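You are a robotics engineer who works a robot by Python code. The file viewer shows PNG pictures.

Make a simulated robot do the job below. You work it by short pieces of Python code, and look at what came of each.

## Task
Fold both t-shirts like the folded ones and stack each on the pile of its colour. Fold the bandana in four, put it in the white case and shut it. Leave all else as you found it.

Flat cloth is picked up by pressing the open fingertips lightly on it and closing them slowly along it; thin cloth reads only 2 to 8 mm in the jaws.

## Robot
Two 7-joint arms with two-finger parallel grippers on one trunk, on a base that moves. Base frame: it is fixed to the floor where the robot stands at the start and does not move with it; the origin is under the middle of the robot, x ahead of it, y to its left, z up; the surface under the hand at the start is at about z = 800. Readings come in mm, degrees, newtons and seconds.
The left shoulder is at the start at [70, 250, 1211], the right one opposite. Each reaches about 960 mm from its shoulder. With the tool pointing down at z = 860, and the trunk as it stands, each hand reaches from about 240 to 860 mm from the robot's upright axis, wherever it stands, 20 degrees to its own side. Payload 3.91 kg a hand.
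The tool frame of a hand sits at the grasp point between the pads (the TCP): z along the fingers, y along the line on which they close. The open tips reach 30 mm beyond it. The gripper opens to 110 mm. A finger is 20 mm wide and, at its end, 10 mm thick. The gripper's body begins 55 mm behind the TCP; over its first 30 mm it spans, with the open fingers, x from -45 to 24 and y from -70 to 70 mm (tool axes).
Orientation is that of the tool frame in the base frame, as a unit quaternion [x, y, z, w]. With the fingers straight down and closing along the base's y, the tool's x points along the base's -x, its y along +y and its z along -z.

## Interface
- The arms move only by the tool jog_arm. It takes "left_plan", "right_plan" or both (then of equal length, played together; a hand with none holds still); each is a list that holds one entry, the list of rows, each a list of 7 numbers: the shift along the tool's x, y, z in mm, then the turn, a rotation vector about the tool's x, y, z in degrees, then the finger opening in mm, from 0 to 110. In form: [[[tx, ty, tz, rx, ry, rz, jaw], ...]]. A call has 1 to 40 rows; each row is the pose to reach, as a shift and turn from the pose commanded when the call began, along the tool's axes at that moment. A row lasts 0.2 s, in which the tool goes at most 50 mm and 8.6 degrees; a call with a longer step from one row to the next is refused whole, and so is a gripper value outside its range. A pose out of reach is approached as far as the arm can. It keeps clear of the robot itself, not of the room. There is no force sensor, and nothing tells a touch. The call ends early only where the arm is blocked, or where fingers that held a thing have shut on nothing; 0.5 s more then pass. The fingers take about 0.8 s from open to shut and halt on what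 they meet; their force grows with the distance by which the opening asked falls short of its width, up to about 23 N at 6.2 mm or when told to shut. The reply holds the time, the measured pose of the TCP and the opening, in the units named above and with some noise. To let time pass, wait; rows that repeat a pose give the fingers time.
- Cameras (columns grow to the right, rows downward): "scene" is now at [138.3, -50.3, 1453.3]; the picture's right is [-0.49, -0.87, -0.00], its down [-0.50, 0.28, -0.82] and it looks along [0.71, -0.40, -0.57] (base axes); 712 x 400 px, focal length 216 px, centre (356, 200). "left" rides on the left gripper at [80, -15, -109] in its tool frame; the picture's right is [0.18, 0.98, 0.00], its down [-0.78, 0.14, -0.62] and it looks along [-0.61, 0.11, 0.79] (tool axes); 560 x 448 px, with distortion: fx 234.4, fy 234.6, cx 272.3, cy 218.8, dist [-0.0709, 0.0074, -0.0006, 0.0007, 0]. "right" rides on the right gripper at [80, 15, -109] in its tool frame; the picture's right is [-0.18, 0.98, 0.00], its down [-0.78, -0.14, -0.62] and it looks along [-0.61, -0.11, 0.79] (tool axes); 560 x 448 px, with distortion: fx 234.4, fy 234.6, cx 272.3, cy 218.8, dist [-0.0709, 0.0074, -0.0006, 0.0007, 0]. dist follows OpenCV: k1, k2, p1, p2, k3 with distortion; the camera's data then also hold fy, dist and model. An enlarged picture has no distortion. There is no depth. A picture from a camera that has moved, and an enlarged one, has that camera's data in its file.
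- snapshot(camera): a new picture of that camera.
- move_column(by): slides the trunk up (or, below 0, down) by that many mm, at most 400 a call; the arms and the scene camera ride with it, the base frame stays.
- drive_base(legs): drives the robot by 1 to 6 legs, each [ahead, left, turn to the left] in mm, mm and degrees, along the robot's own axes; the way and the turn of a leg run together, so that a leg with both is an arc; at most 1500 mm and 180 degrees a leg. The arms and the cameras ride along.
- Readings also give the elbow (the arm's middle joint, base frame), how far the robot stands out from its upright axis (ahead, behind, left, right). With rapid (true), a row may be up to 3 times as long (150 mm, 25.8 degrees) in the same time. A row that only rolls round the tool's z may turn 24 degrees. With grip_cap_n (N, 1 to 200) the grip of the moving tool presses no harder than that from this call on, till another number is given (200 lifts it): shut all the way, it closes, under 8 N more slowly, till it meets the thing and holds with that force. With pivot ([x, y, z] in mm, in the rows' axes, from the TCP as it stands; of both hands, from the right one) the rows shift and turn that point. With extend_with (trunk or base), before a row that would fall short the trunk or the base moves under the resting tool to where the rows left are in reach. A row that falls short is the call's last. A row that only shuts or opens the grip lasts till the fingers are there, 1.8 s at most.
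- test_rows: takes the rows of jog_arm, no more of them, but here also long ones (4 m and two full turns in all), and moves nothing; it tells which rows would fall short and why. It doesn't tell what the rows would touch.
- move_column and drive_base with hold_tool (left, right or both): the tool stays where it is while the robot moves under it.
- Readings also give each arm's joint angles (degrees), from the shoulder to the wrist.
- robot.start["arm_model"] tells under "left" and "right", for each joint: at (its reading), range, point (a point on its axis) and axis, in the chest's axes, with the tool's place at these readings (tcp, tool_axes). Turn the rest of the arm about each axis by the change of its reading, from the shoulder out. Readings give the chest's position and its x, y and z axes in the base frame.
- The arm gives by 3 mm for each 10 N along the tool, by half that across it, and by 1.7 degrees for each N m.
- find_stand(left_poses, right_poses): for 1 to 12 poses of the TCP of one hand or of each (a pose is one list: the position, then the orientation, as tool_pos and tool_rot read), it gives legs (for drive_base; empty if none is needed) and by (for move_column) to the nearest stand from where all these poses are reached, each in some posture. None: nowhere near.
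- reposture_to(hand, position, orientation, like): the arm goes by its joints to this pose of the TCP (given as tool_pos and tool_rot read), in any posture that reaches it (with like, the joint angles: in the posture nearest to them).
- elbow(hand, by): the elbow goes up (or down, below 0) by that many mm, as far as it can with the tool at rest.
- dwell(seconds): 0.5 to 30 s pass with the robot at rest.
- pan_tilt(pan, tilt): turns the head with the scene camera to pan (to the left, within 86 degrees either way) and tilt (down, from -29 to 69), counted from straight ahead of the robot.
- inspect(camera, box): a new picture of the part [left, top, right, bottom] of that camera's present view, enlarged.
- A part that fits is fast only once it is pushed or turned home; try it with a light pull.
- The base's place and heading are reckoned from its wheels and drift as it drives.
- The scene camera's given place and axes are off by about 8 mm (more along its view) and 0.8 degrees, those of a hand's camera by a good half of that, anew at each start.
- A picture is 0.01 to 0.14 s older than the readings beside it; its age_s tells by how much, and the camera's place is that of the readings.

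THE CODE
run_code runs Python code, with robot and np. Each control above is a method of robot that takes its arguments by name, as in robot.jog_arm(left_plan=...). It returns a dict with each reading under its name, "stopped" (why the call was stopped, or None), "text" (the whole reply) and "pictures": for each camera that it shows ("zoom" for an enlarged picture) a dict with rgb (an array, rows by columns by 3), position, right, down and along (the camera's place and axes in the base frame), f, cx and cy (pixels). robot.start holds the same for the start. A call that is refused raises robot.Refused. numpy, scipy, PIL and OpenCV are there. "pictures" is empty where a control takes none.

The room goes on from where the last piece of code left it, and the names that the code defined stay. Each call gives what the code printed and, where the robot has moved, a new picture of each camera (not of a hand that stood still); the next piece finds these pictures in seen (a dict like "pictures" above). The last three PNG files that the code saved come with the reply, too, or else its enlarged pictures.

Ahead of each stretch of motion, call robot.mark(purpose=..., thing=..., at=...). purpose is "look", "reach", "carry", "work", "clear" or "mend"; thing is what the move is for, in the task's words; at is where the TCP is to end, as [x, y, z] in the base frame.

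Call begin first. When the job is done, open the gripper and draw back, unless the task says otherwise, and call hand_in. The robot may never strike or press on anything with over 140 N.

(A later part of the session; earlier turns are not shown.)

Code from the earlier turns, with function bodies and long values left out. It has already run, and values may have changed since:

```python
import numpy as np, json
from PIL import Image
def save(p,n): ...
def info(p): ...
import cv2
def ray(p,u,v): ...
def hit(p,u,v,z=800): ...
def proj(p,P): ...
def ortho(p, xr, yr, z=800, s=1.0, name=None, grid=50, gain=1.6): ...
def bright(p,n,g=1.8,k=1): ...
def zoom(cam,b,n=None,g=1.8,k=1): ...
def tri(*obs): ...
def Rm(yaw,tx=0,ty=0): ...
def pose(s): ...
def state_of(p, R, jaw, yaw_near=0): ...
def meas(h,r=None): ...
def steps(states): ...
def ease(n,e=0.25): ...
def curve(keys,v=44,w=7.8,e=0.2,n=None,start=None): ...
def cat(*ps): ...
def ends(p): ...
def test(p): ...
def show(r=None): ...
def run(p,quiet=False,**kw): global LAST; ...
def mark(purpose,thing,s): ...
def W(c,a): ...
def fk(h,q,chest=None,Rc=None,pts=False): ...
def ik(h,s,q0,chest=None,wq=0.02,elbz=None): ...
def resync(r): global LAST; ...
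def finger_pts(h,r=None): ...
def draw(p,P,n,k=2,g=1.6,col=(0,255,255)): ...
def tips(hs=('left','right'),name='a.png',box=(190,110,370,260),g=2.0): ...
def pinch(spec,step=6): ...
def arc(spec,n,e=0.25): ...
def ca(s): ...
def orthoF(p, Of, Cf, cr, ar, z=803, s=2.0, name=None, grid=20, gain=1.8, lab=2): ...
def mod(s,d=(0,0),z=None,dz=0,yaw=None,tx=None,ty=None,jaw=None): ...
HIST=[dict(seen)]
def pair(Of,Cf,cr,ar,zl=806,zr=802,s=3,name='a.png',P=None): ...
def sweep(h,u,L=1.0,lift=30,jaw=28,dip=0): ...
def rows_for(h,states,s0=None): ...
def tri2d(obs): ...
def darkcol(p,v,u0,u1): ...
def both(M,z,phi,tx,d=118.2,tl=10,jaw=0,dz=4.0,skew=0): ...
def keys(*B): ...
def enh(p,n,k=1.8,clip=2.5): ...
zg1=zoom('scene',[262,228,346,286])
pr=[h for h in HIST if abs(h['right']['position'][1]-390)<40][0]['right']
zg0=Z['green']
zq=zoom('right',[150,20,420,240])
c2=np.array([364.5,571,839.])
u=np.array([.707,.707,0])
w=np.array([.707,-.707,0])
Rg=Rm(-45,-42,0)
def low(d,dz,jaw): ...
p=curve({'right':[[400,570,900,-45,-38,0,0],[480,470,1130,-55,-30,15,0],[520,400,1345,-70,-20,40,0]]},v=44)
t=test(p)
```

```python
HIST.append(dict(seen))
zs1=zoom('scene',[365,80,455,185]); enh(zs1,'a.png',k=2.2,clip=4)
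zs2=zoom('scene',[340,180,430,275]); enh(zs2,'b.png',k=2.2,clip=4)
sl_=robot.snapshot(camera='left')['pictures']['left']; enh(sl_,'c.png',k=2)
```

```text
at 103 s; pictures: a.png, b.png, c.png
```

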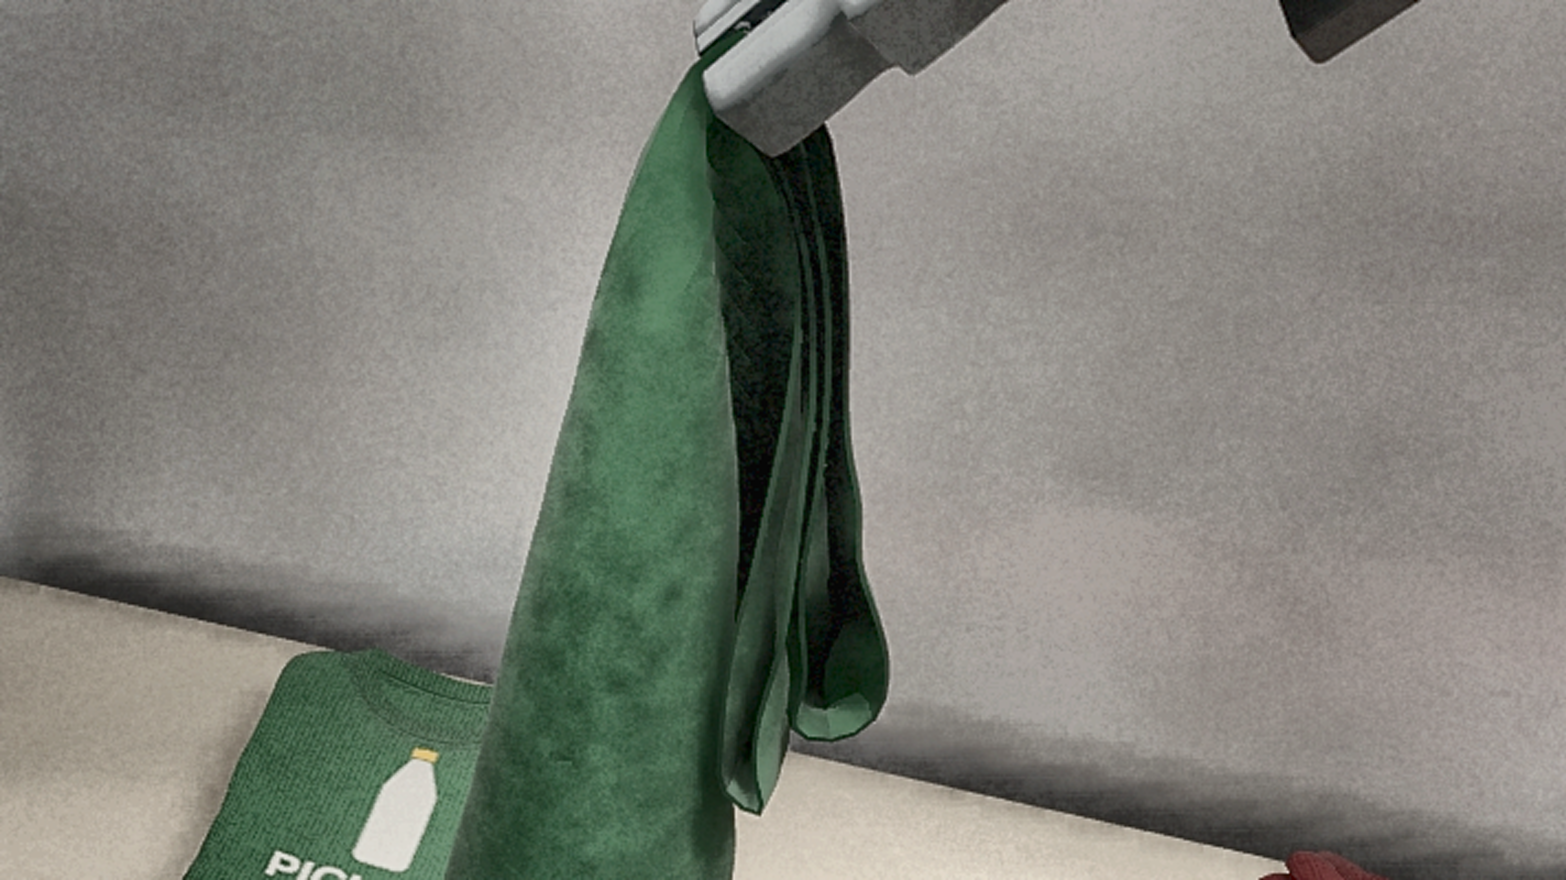

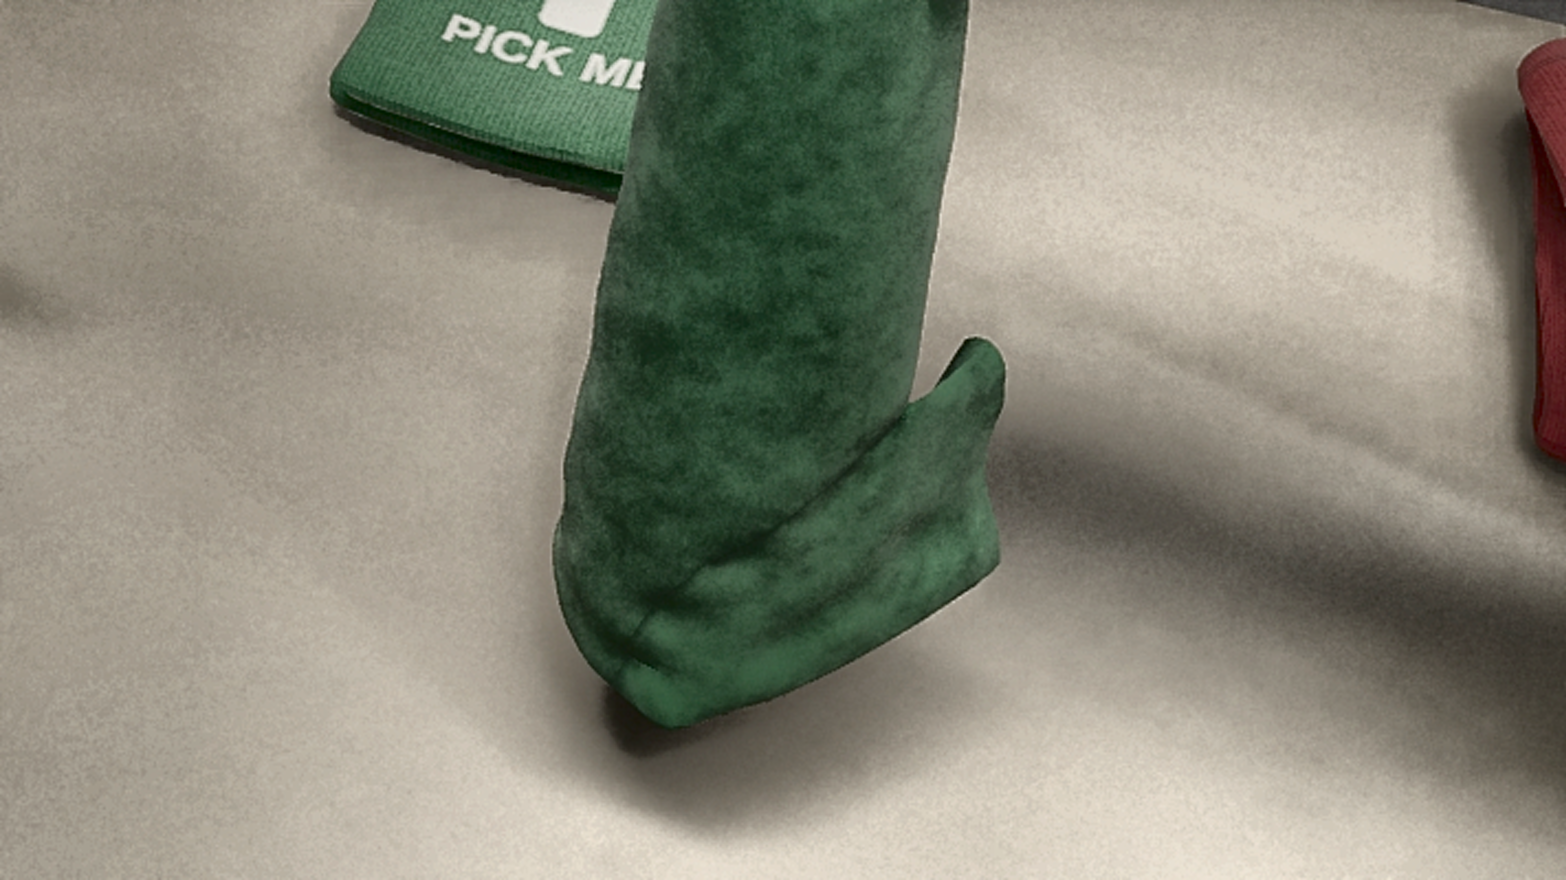

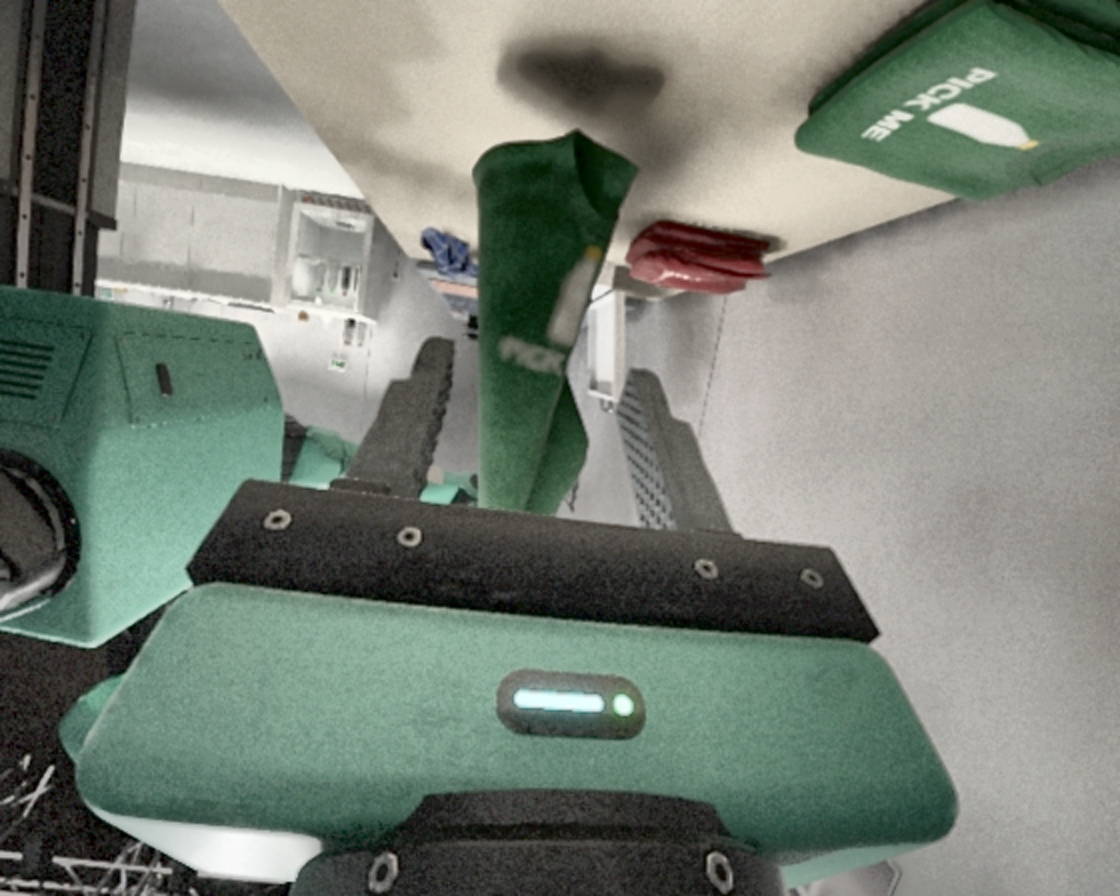

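```python
zl1=zoom('left',[225,55,335,215]); enh(zl1,'a.png',k=2.4,clip=3)
zl2=zoom('left',[235,110,315,200]); bright(zl2,'b.png',g=2.2,k=2.2)
zl3=zoom('left',[230,55,330,125]); bright(zl3,'c.png',g=2.4,k=2.2)
```

```text
at 103 s; pictures: a.png, b.png, c.png
```

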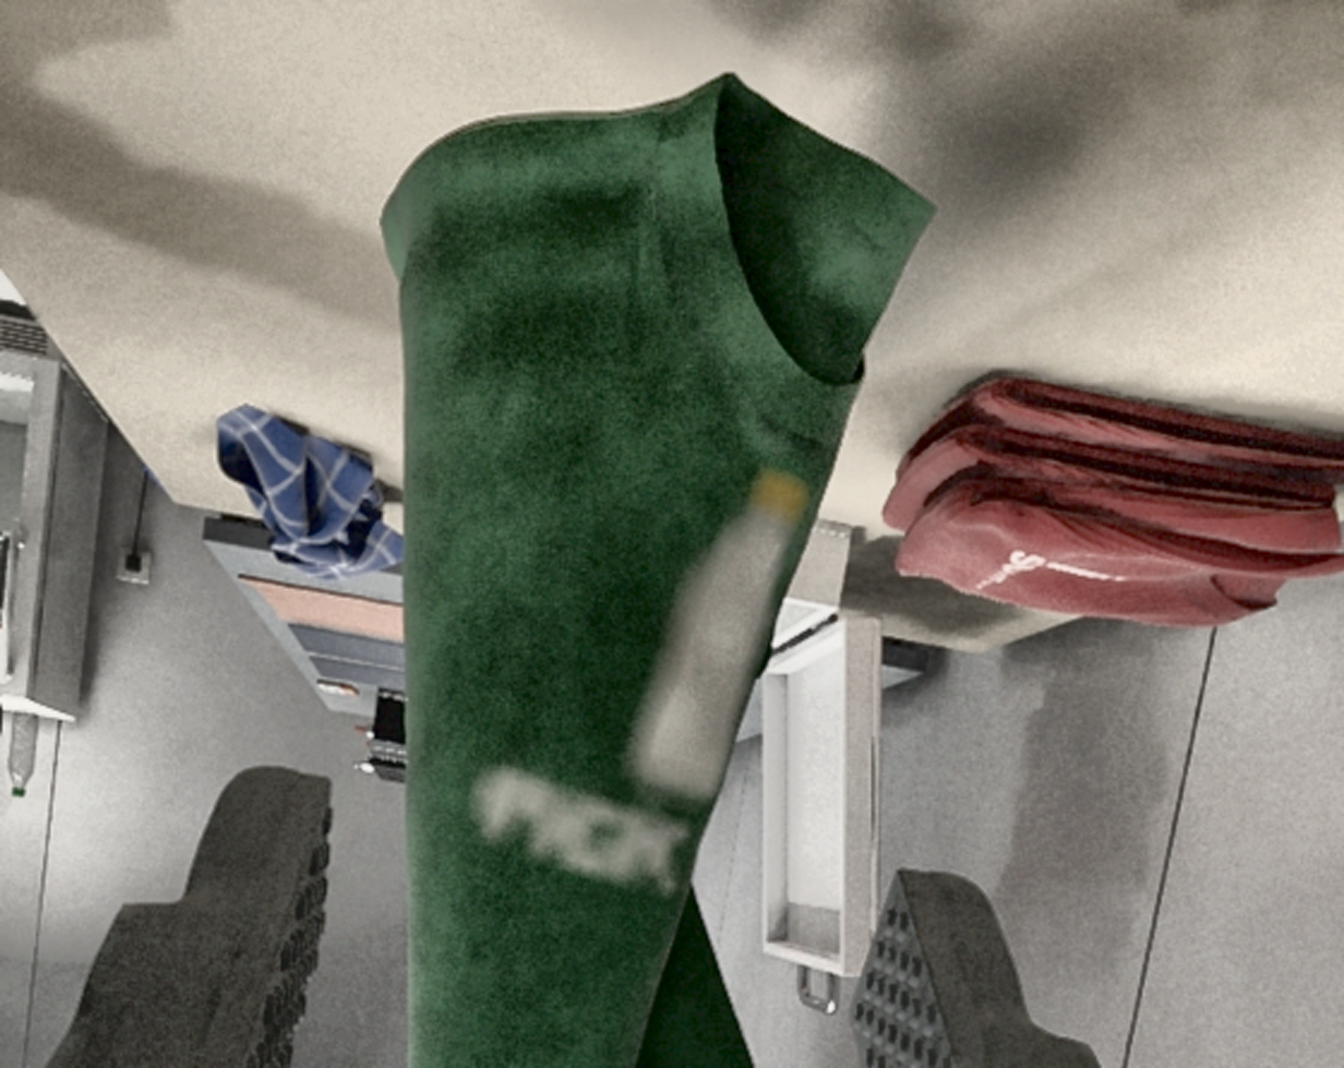

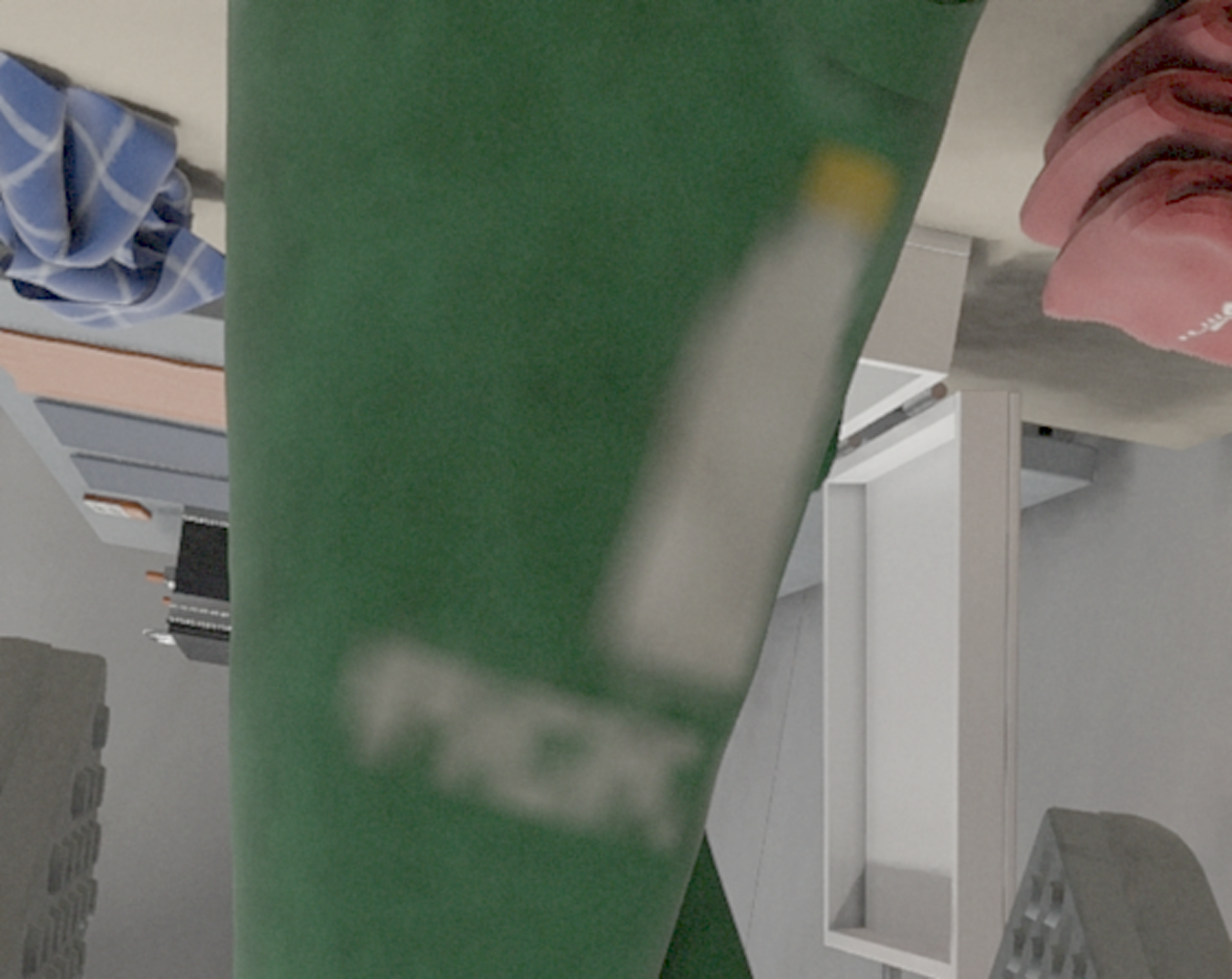

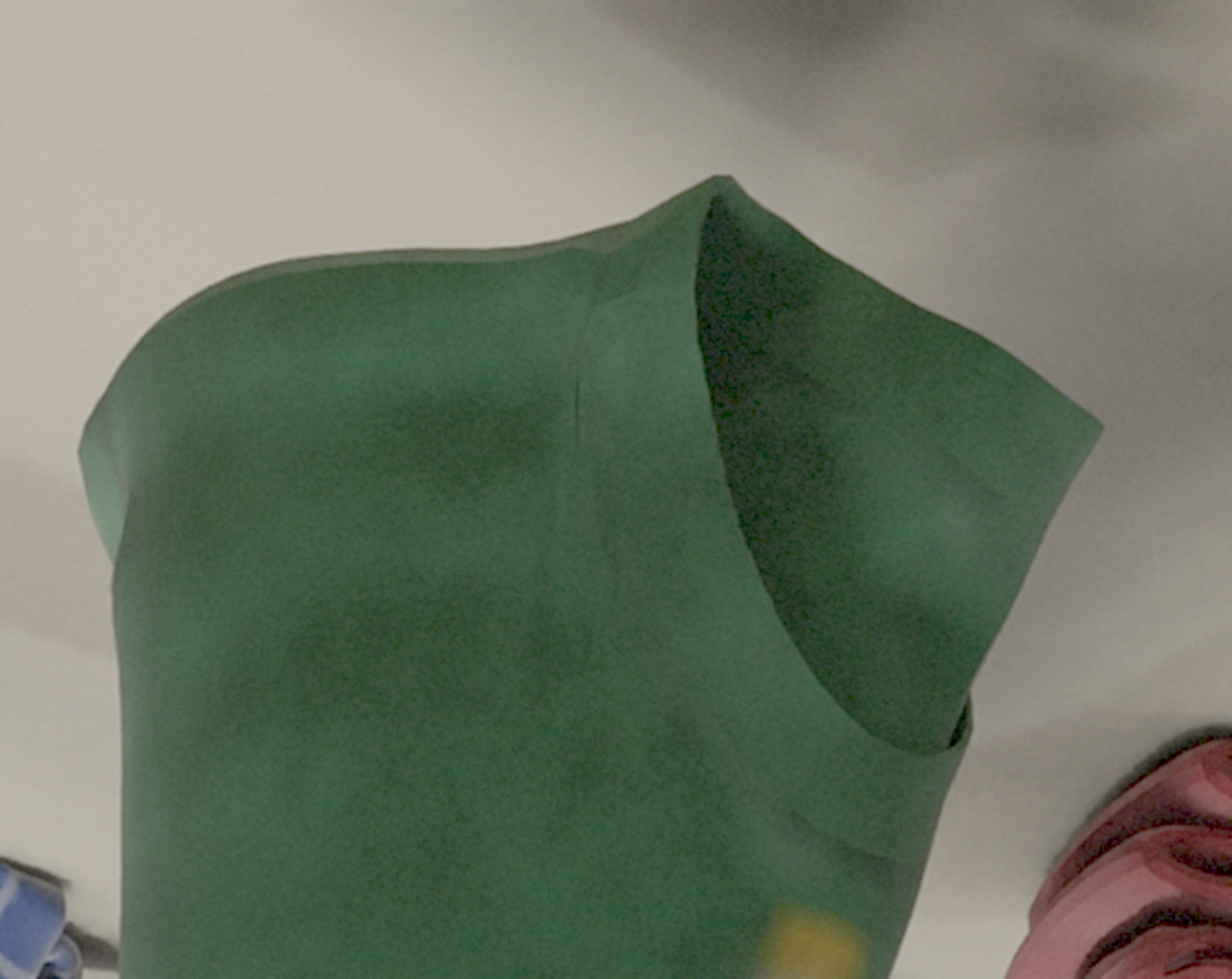

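```python
def epi(pa,u,v,pb,name,k=2.2,z=(820,1000),g=2.2):
    P=np.array([hit(pa,u,v,zz) for zz in np.arange(z[0],z[1]+1,20)]); return P
def drawm(p,groups,n,k=2.2,g=2.2):
    im=np.clip(255*(p['rgb']/255.)**(1/g),0,255).astype(np.uint8)
    im=cv2.resize(im,None,fx=k,fy=k,interpolation=cv2.INTER_CUBIC)
    cols=[(255,255,0),(0,255,255),(255,0,255),(255,128,0),(255,255,255),(255,0,0)]
    for j,(P,lab) in enumerate(groups):
        for (u,v),l in zip(proj(p,np.atleast_2d(P)),lab):
            c=(int((u+.5)*k),int((v+.5)*k)); cv2.circle(im,c,3,cols[j%6],-1); cv2.putText(im,str(l),(c[0]+4,c[1]-3),0,0.4,cols[j%6],1)
    Image.fromarray(im).save(n)
def along(p,u,v,ax,vals):
    d=ray(p,u,v); return np.array([p['position']+d*(x-p['position'][ax])/d[ax] for x in vals]),list(vals)
ys=range(320,521,20)
drawm(zs2,[along(zl1,730/2.4,72/2.4,1,ys),along(zl1,936/2.4,208/2.4,1,ys),along(zl1,383/2.4,220/2.4,1,ys),along(zl1,500/2.4,116/2.4,1,ys)],'a.png')
zr3=zoom('right',[185,150,295,260]); enh(zr3,'b.png',k=2)
```

```text
at 103 s; pictures: a.png, b.png
```

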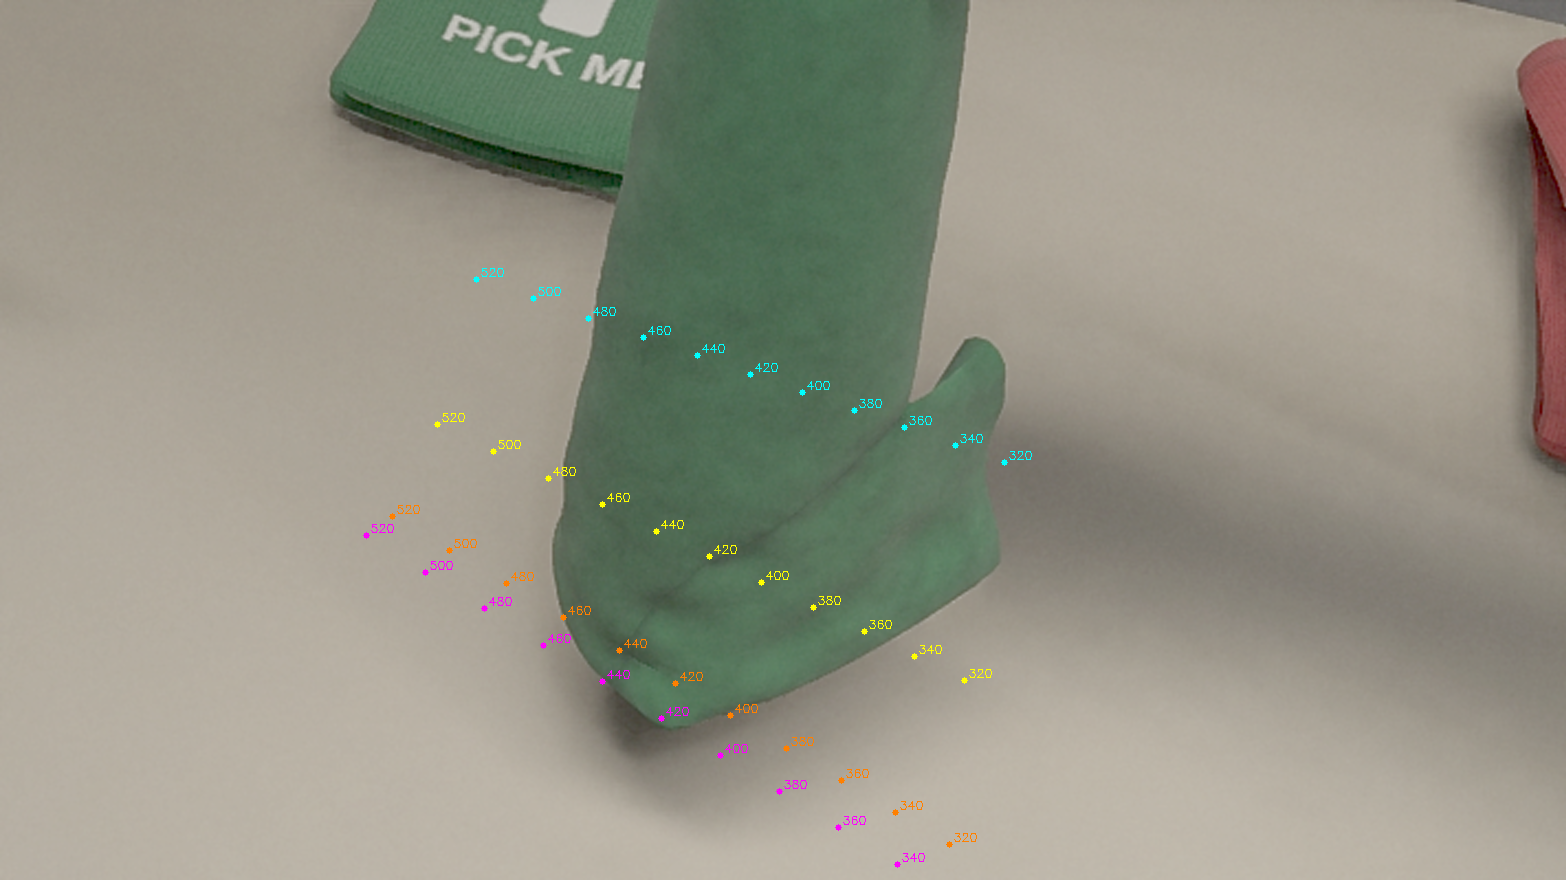

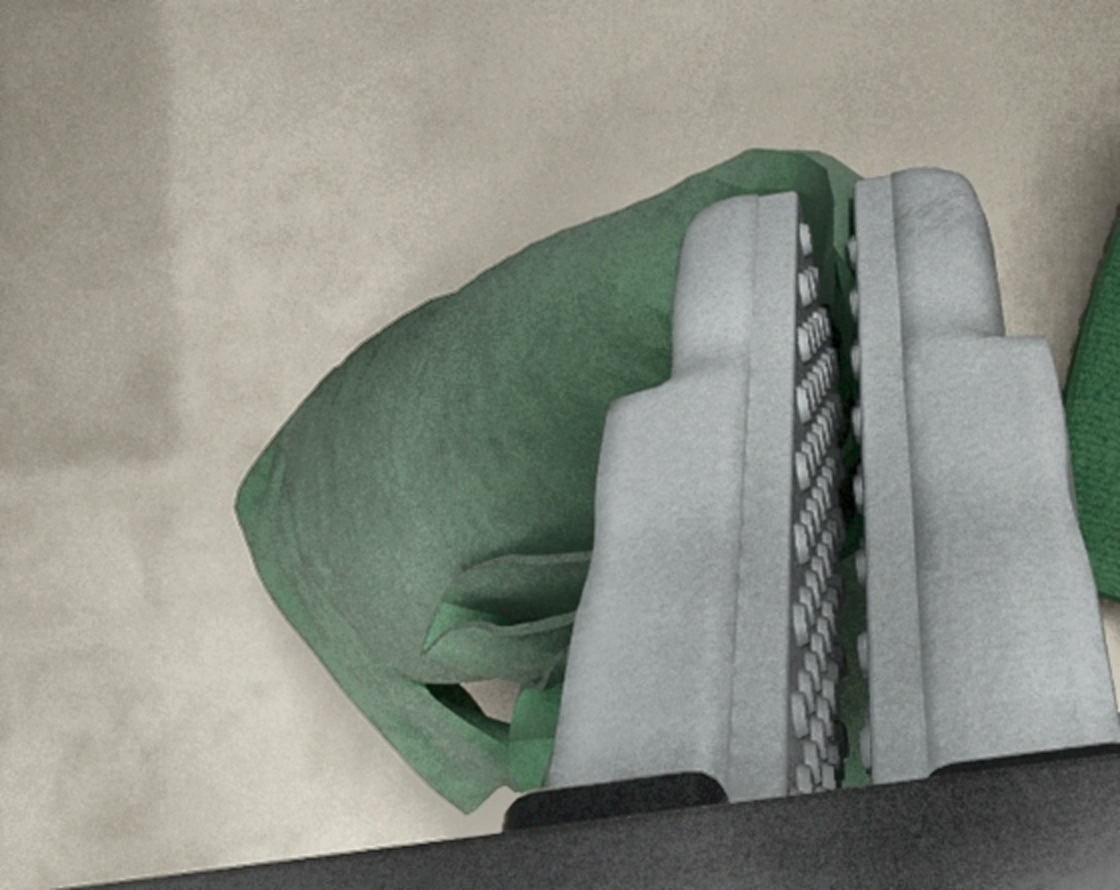

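```python
print('H1',tri((zs1,760/2.2,812/2.2),(zr3,424/2,652/2)))
print('H1 side',tri((zs1,724/2.2,775/2.2),(zr3,441/2,604/2)))
print('H2',tri((zs1,815/2.2,740/2.2),(zr3,510/2,740/2)))
print('S',tri((zs2,672/2.2,725/2.2),(zr3,236/2,505/2),(zl1,383/2.4,220/2.4)))
print('sleeve tip',tri((zs2,998/2.2,565/2.2),(zr3,470/2,813/2)))
zs_=range(1100,1261,20)
drawm(zr3,[along(zs1,760/2.2,812/2.2,2,zs_),along(zs1,835/2.2,740/2.2,2,zs_)],'a.png',k=2)
enh(zoom('scene',[398,140,428,176]),'b.png',k=2,clip=4)
```

```text
H1 (array([ 494.2,  372.5, 1182.1]), [3.4, 3.4])
H1 side (array([ 495.1,  381.6, 1190.7]), [4.6, 4.6])
H2 (array([ 510.3,  362.3, 1193.6]), [4.4, 4.4])
S (array([434., 412., 902.]), [4.3, 4.5, 0.5])
sleeve tip (array([522.2, 327.1, 896.6]), [2.8, 2.8])
at 103 s; pictures: a.png, b.png
```

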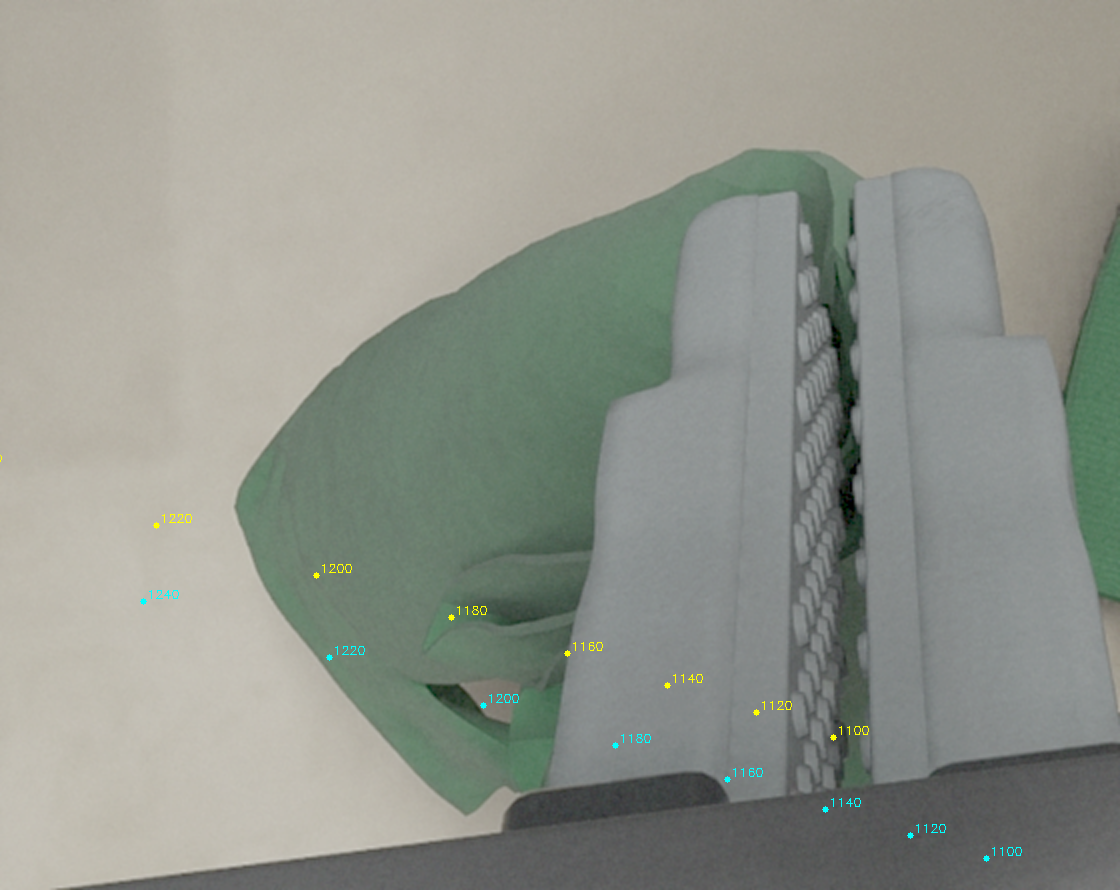

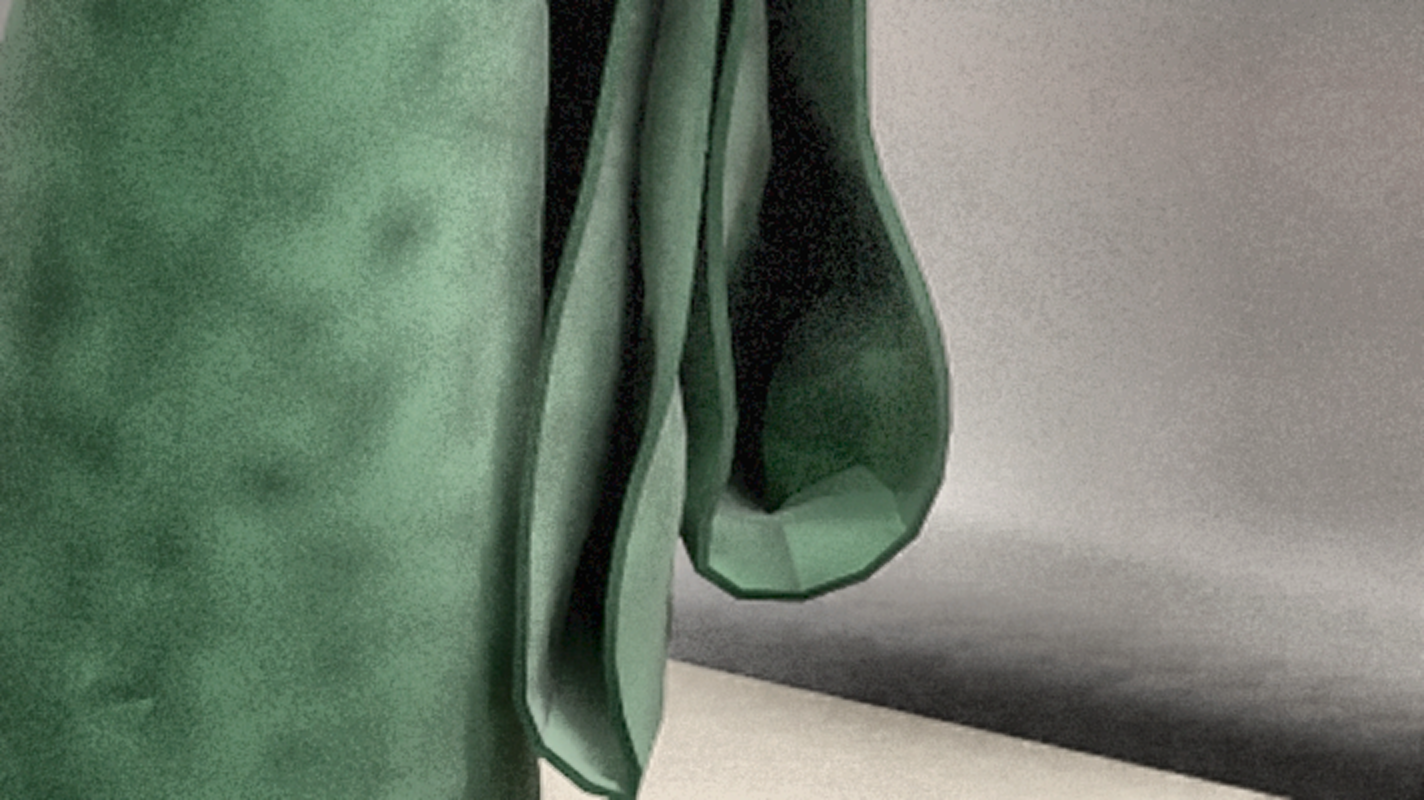

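```python
pin=meas('right')[:3]
a1=np.array([780/2.4,495/2.4]); a2=np.array([672/2.4,785/2.4]); pp=proj(zl1,pin); print(a1,a2,pp)
d1=(a2-a1)/np.linalg.norm(a2-a1); d2=(pp-a2)/np.linalg.norm(pp-a2); print(np.degrees(np.arctan2(d1[0],d1[1])),np.degrees(np.arctan2(d2[0],d2[1])))
for y in(420,440,460,480): 
    N=along(zl1,730/2.4,72/2.4,1,[y])[0][0]; N2=along(zl1,936/2.4,208/2.4,1,[y-60])[0][0]; print(N,np.linalg.norm(N-pin),N2,np.linalg.norm(N2-pin))
print(np.linalg.norm(np.array([434,412,902])-pin),np.linalg.norm(np.array([522,327,897])-pin))
```

```text
[325.  206.2] [280.  327.1] [193.2 690.5]
-20.426024763089007 -13.427939205791274
[526.6 420.  849.4] 494.66139215831276 [601.1 360.  848. ] 503.9701026224982
[526.1 440.  859.3] 485.90272767610503 [597.8 380.  856.9] 493.462704409555
[525.5 460.  869.2] 478.0281968538407 [594.4 400.  865.7] 483.7393597005478
[525.  480.  879.2] 471.08213887258074 [591.1 420.  874.6] 474.848235521881
449.96207080908516 452.8039665076921
at 103 s; pictures: none, as the robot has not moved
```

```python
p=curve({'right':[[560,345,1330,-130,0,25,0],[585,310,1320,-180,15,8,0]],'left':[[515,580,1130,280,0,-70,50],[505,470,1175,290,0,-78,44]]},w=7)
t=test(p)
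if 'every row' in t['text']:
    mark('reach','green t-shirt',p['left'][-1]); run(p)
```

```text
22 rows: every row is in reach
left tip [ 505.1  470.5 1175.2  289.7    0.2  -77.8   44.1] err [ 0.1  0.5  0.2 -0.3  0.2  0.2] J [60, 69, -65, 134, -72, 19, 152] elb [234, 986, 1196]
right tip [ 584.6  311.4 1319.6 -179.9   14.7    7.8    2.7] err [-0.4  1.4 -0.4  0.1 -0.3 -0.2] J [124, 32, -96, 97, -61, 82, 68] elb [391, -73, 1465]
t 108.1 base [24.8, 369.7, 0.7] chest [31.2, 368.2, 1268.8] stopped None
at 108 s; pictures: scene, right, left
```

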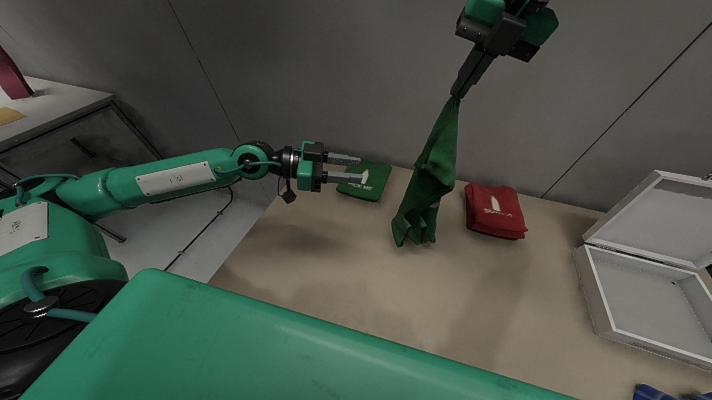

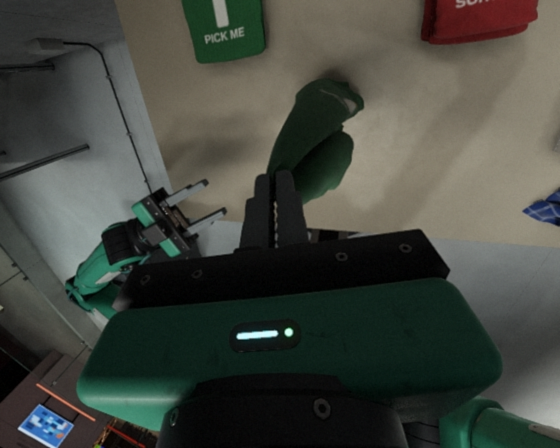

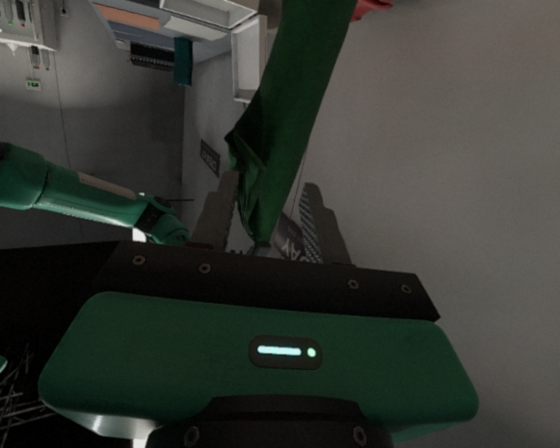

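```python
HIST.append(dict(seen))
zs1=zoom('scene',[390,115,480,215]); enh(zs1,'a.png',k=2.2,clip=4)
zl1=zoom('left',[200,90,330,255]); enh(zl1,'b.png',k=2.2,clip=4)
zr3=zoom('right',[255,65,385,215]); enh(zr3,'c.png',k=2)
```

```text
at 108 s; pictures: a.png, b.png, c.png
```

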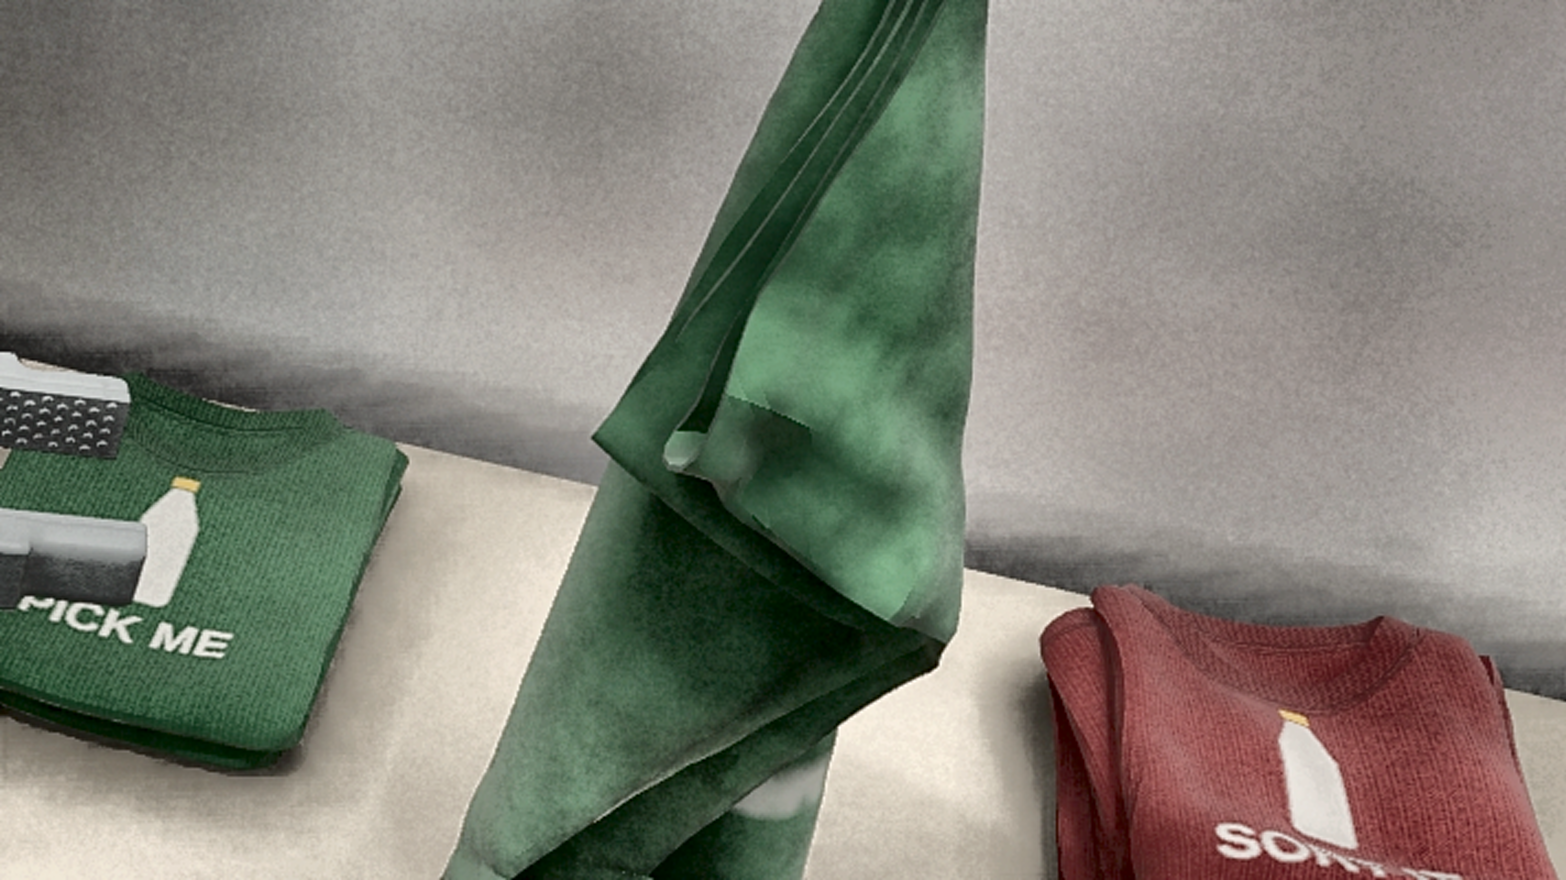

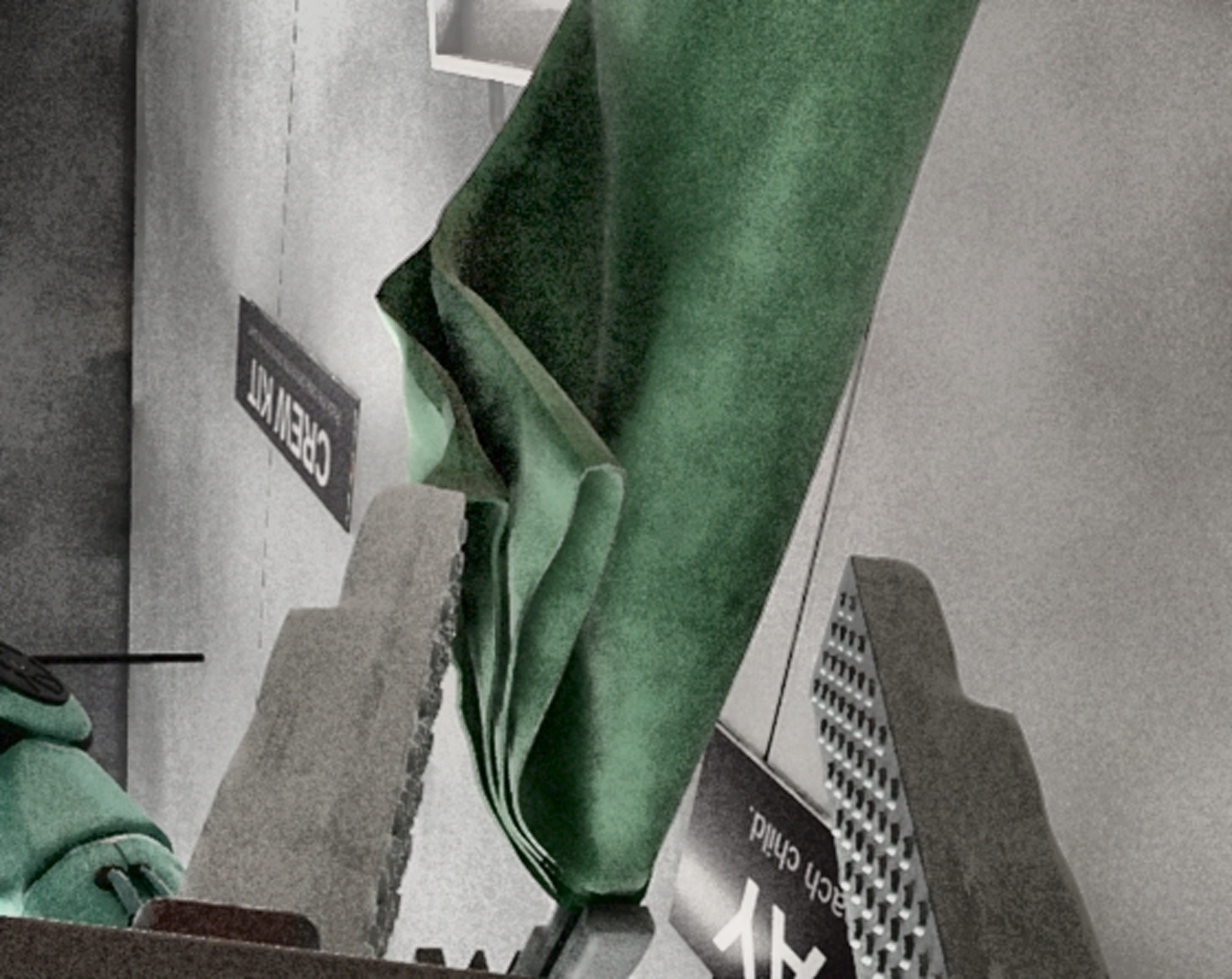

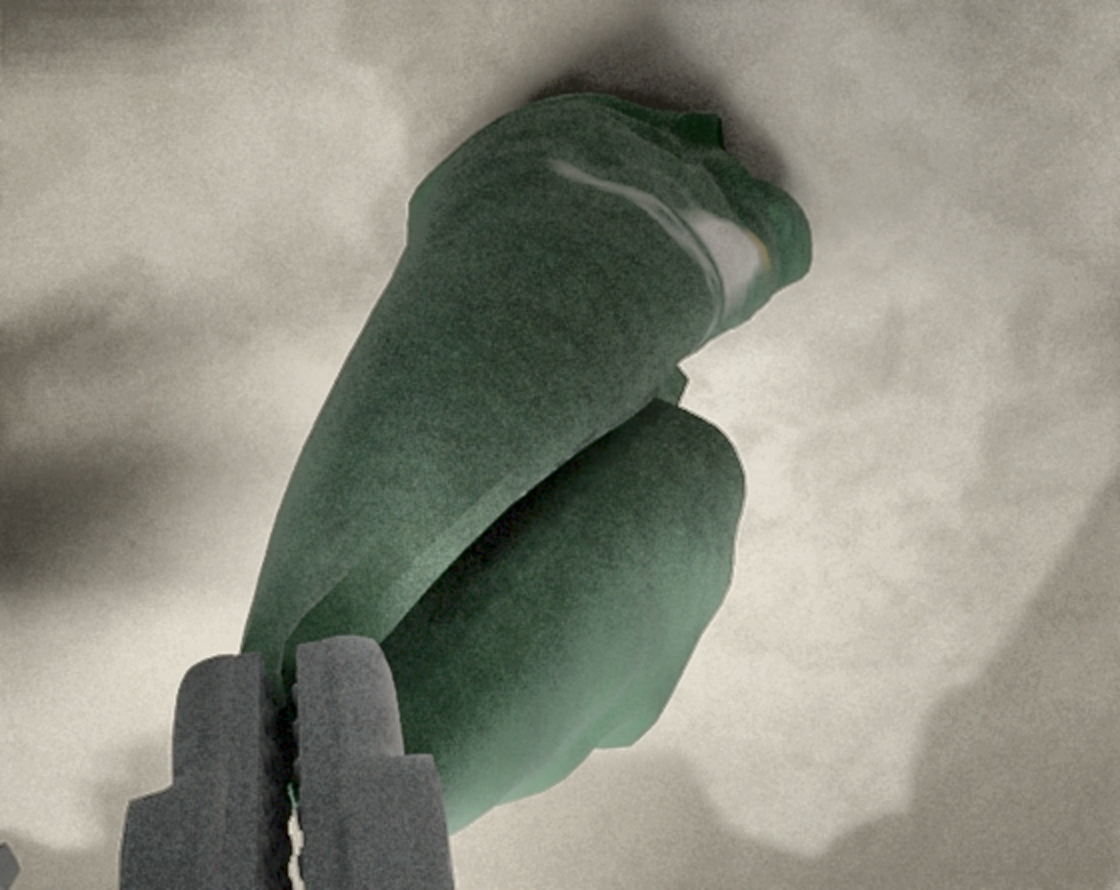

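```python
H1=tri((zs1,594/2.2,437/2.2),(zl1,614/2.2,466/2.2)); print('H1',H1)
print('H2',tri((zs1,672/2.2,468/2.2),(zl1,500/2.2,500/2.2)))
print('bend',tri((zs1,943/2.2,650/2.2),(zl1,378/2.2,296/2.2)))
print('pinch',tri((seen['scene'],456,98),(zl1,610/2.2,905/2.2)),meas('right')[:3])
ys=range(270,361,10)
drawm(zs1,[along(zl1,614/2.2,466/2.2,1,ys),along(zl1,520/2.2,345/2.2,1,ys),along(zl1,435/2.2,245/2.2,1,ys),along(zl1,590/2.2,620/2.2,1,ys)],'a.png')
```

```text
H1 (array([ 536.5,  368.3, 1185.1]), [3.3, 3.3])
H2 (array([ 518.9,  351.4, 1196.8]), [5.1, 5.1])
bend (array([ 505.1,  282.3, 1170.8]), [5.9, 5.9])
pinch (array([ 574.4,  325.6, 1314.4]), [3.1, 3.1]) [ 584.6  311.4 1319.6]
at 108 s; pictures: a.png
```

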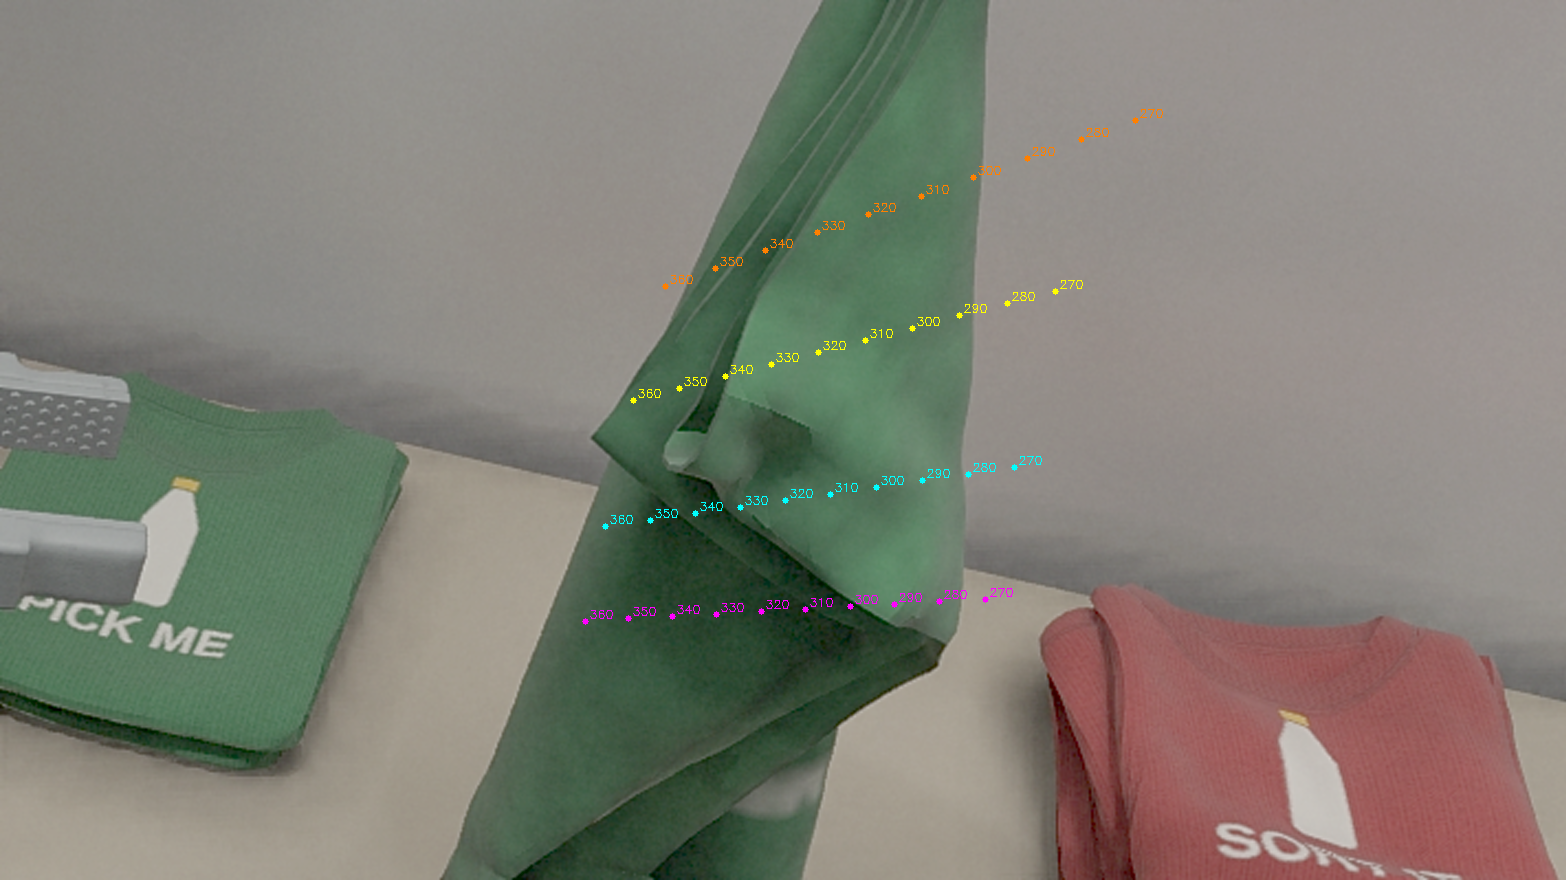

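```python
def st_axes(tip,z,y,jaw,yaw_near):
    z=np.array(z,float); z/=np.linalg.norm(z); y=np.array(y,float); y-=z*(y@z); y/=np.linalg.norm(y); R=np.c_[np.cross(y,z),y,z]
    return state_of(np.array(tip)-30*z,R,jaw,yaw_near),R
H1=along(zl1,603/2.2,466/2.2,1,[368])[0][0]; print(H1)
s_,Rg=st_axes(H1,[-.22,-.96,-.12],[.93,-.2,-.28],30,270); print(s_)
pre=s_.copy(); pre[:3]=H1-28*Rg[:,2]-7*Rg[:,0]+9*Rg[:,1]
p=curve({'left':[pre]},v=30,w=7,e=0.3); t=test(p)
if 'every row' in t['text']:
    mark('reach','green t-shirt',pre); run(p); zl1=zoom('left',[215,90,335,230]); enh(zl1,'b.png',k=2.2,clip=4); zs1=zoom('scene',[380,125,460,205]); enh(zs1,'a.png',k=2.2,clip=4)
```

```text
[ 536.8  368.  1187.9]
[ 536.8  368.  1187.9  259.1   16.3  -82.8   30. ]
8 rows: every row is in reach
left tip [ 552.7  392.  1195.6  259.3   16.1  -82.6   30. ] err [-0.6 -0.3  0.1  0.1 -0.1  0.1] J [60, 42, -57, 104, -40, 55, 132] elb [365, 876, 1127]
right tip [ 584.3  311.  1319.5 -179.8   14.7    7.8    2.7] err [-0.7  1.  -0.5  0.2 -0.3 -0.2] J [124, 32, -96, 97, -61, 82, 68] elb [391, -74, 1466]
t 110.5 base [24.8, 369.7, 0.7] chest [31.9, 367.4, 1268.7] stopped None
at 110 s; pictures: scene, left, b.png, a.png
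```

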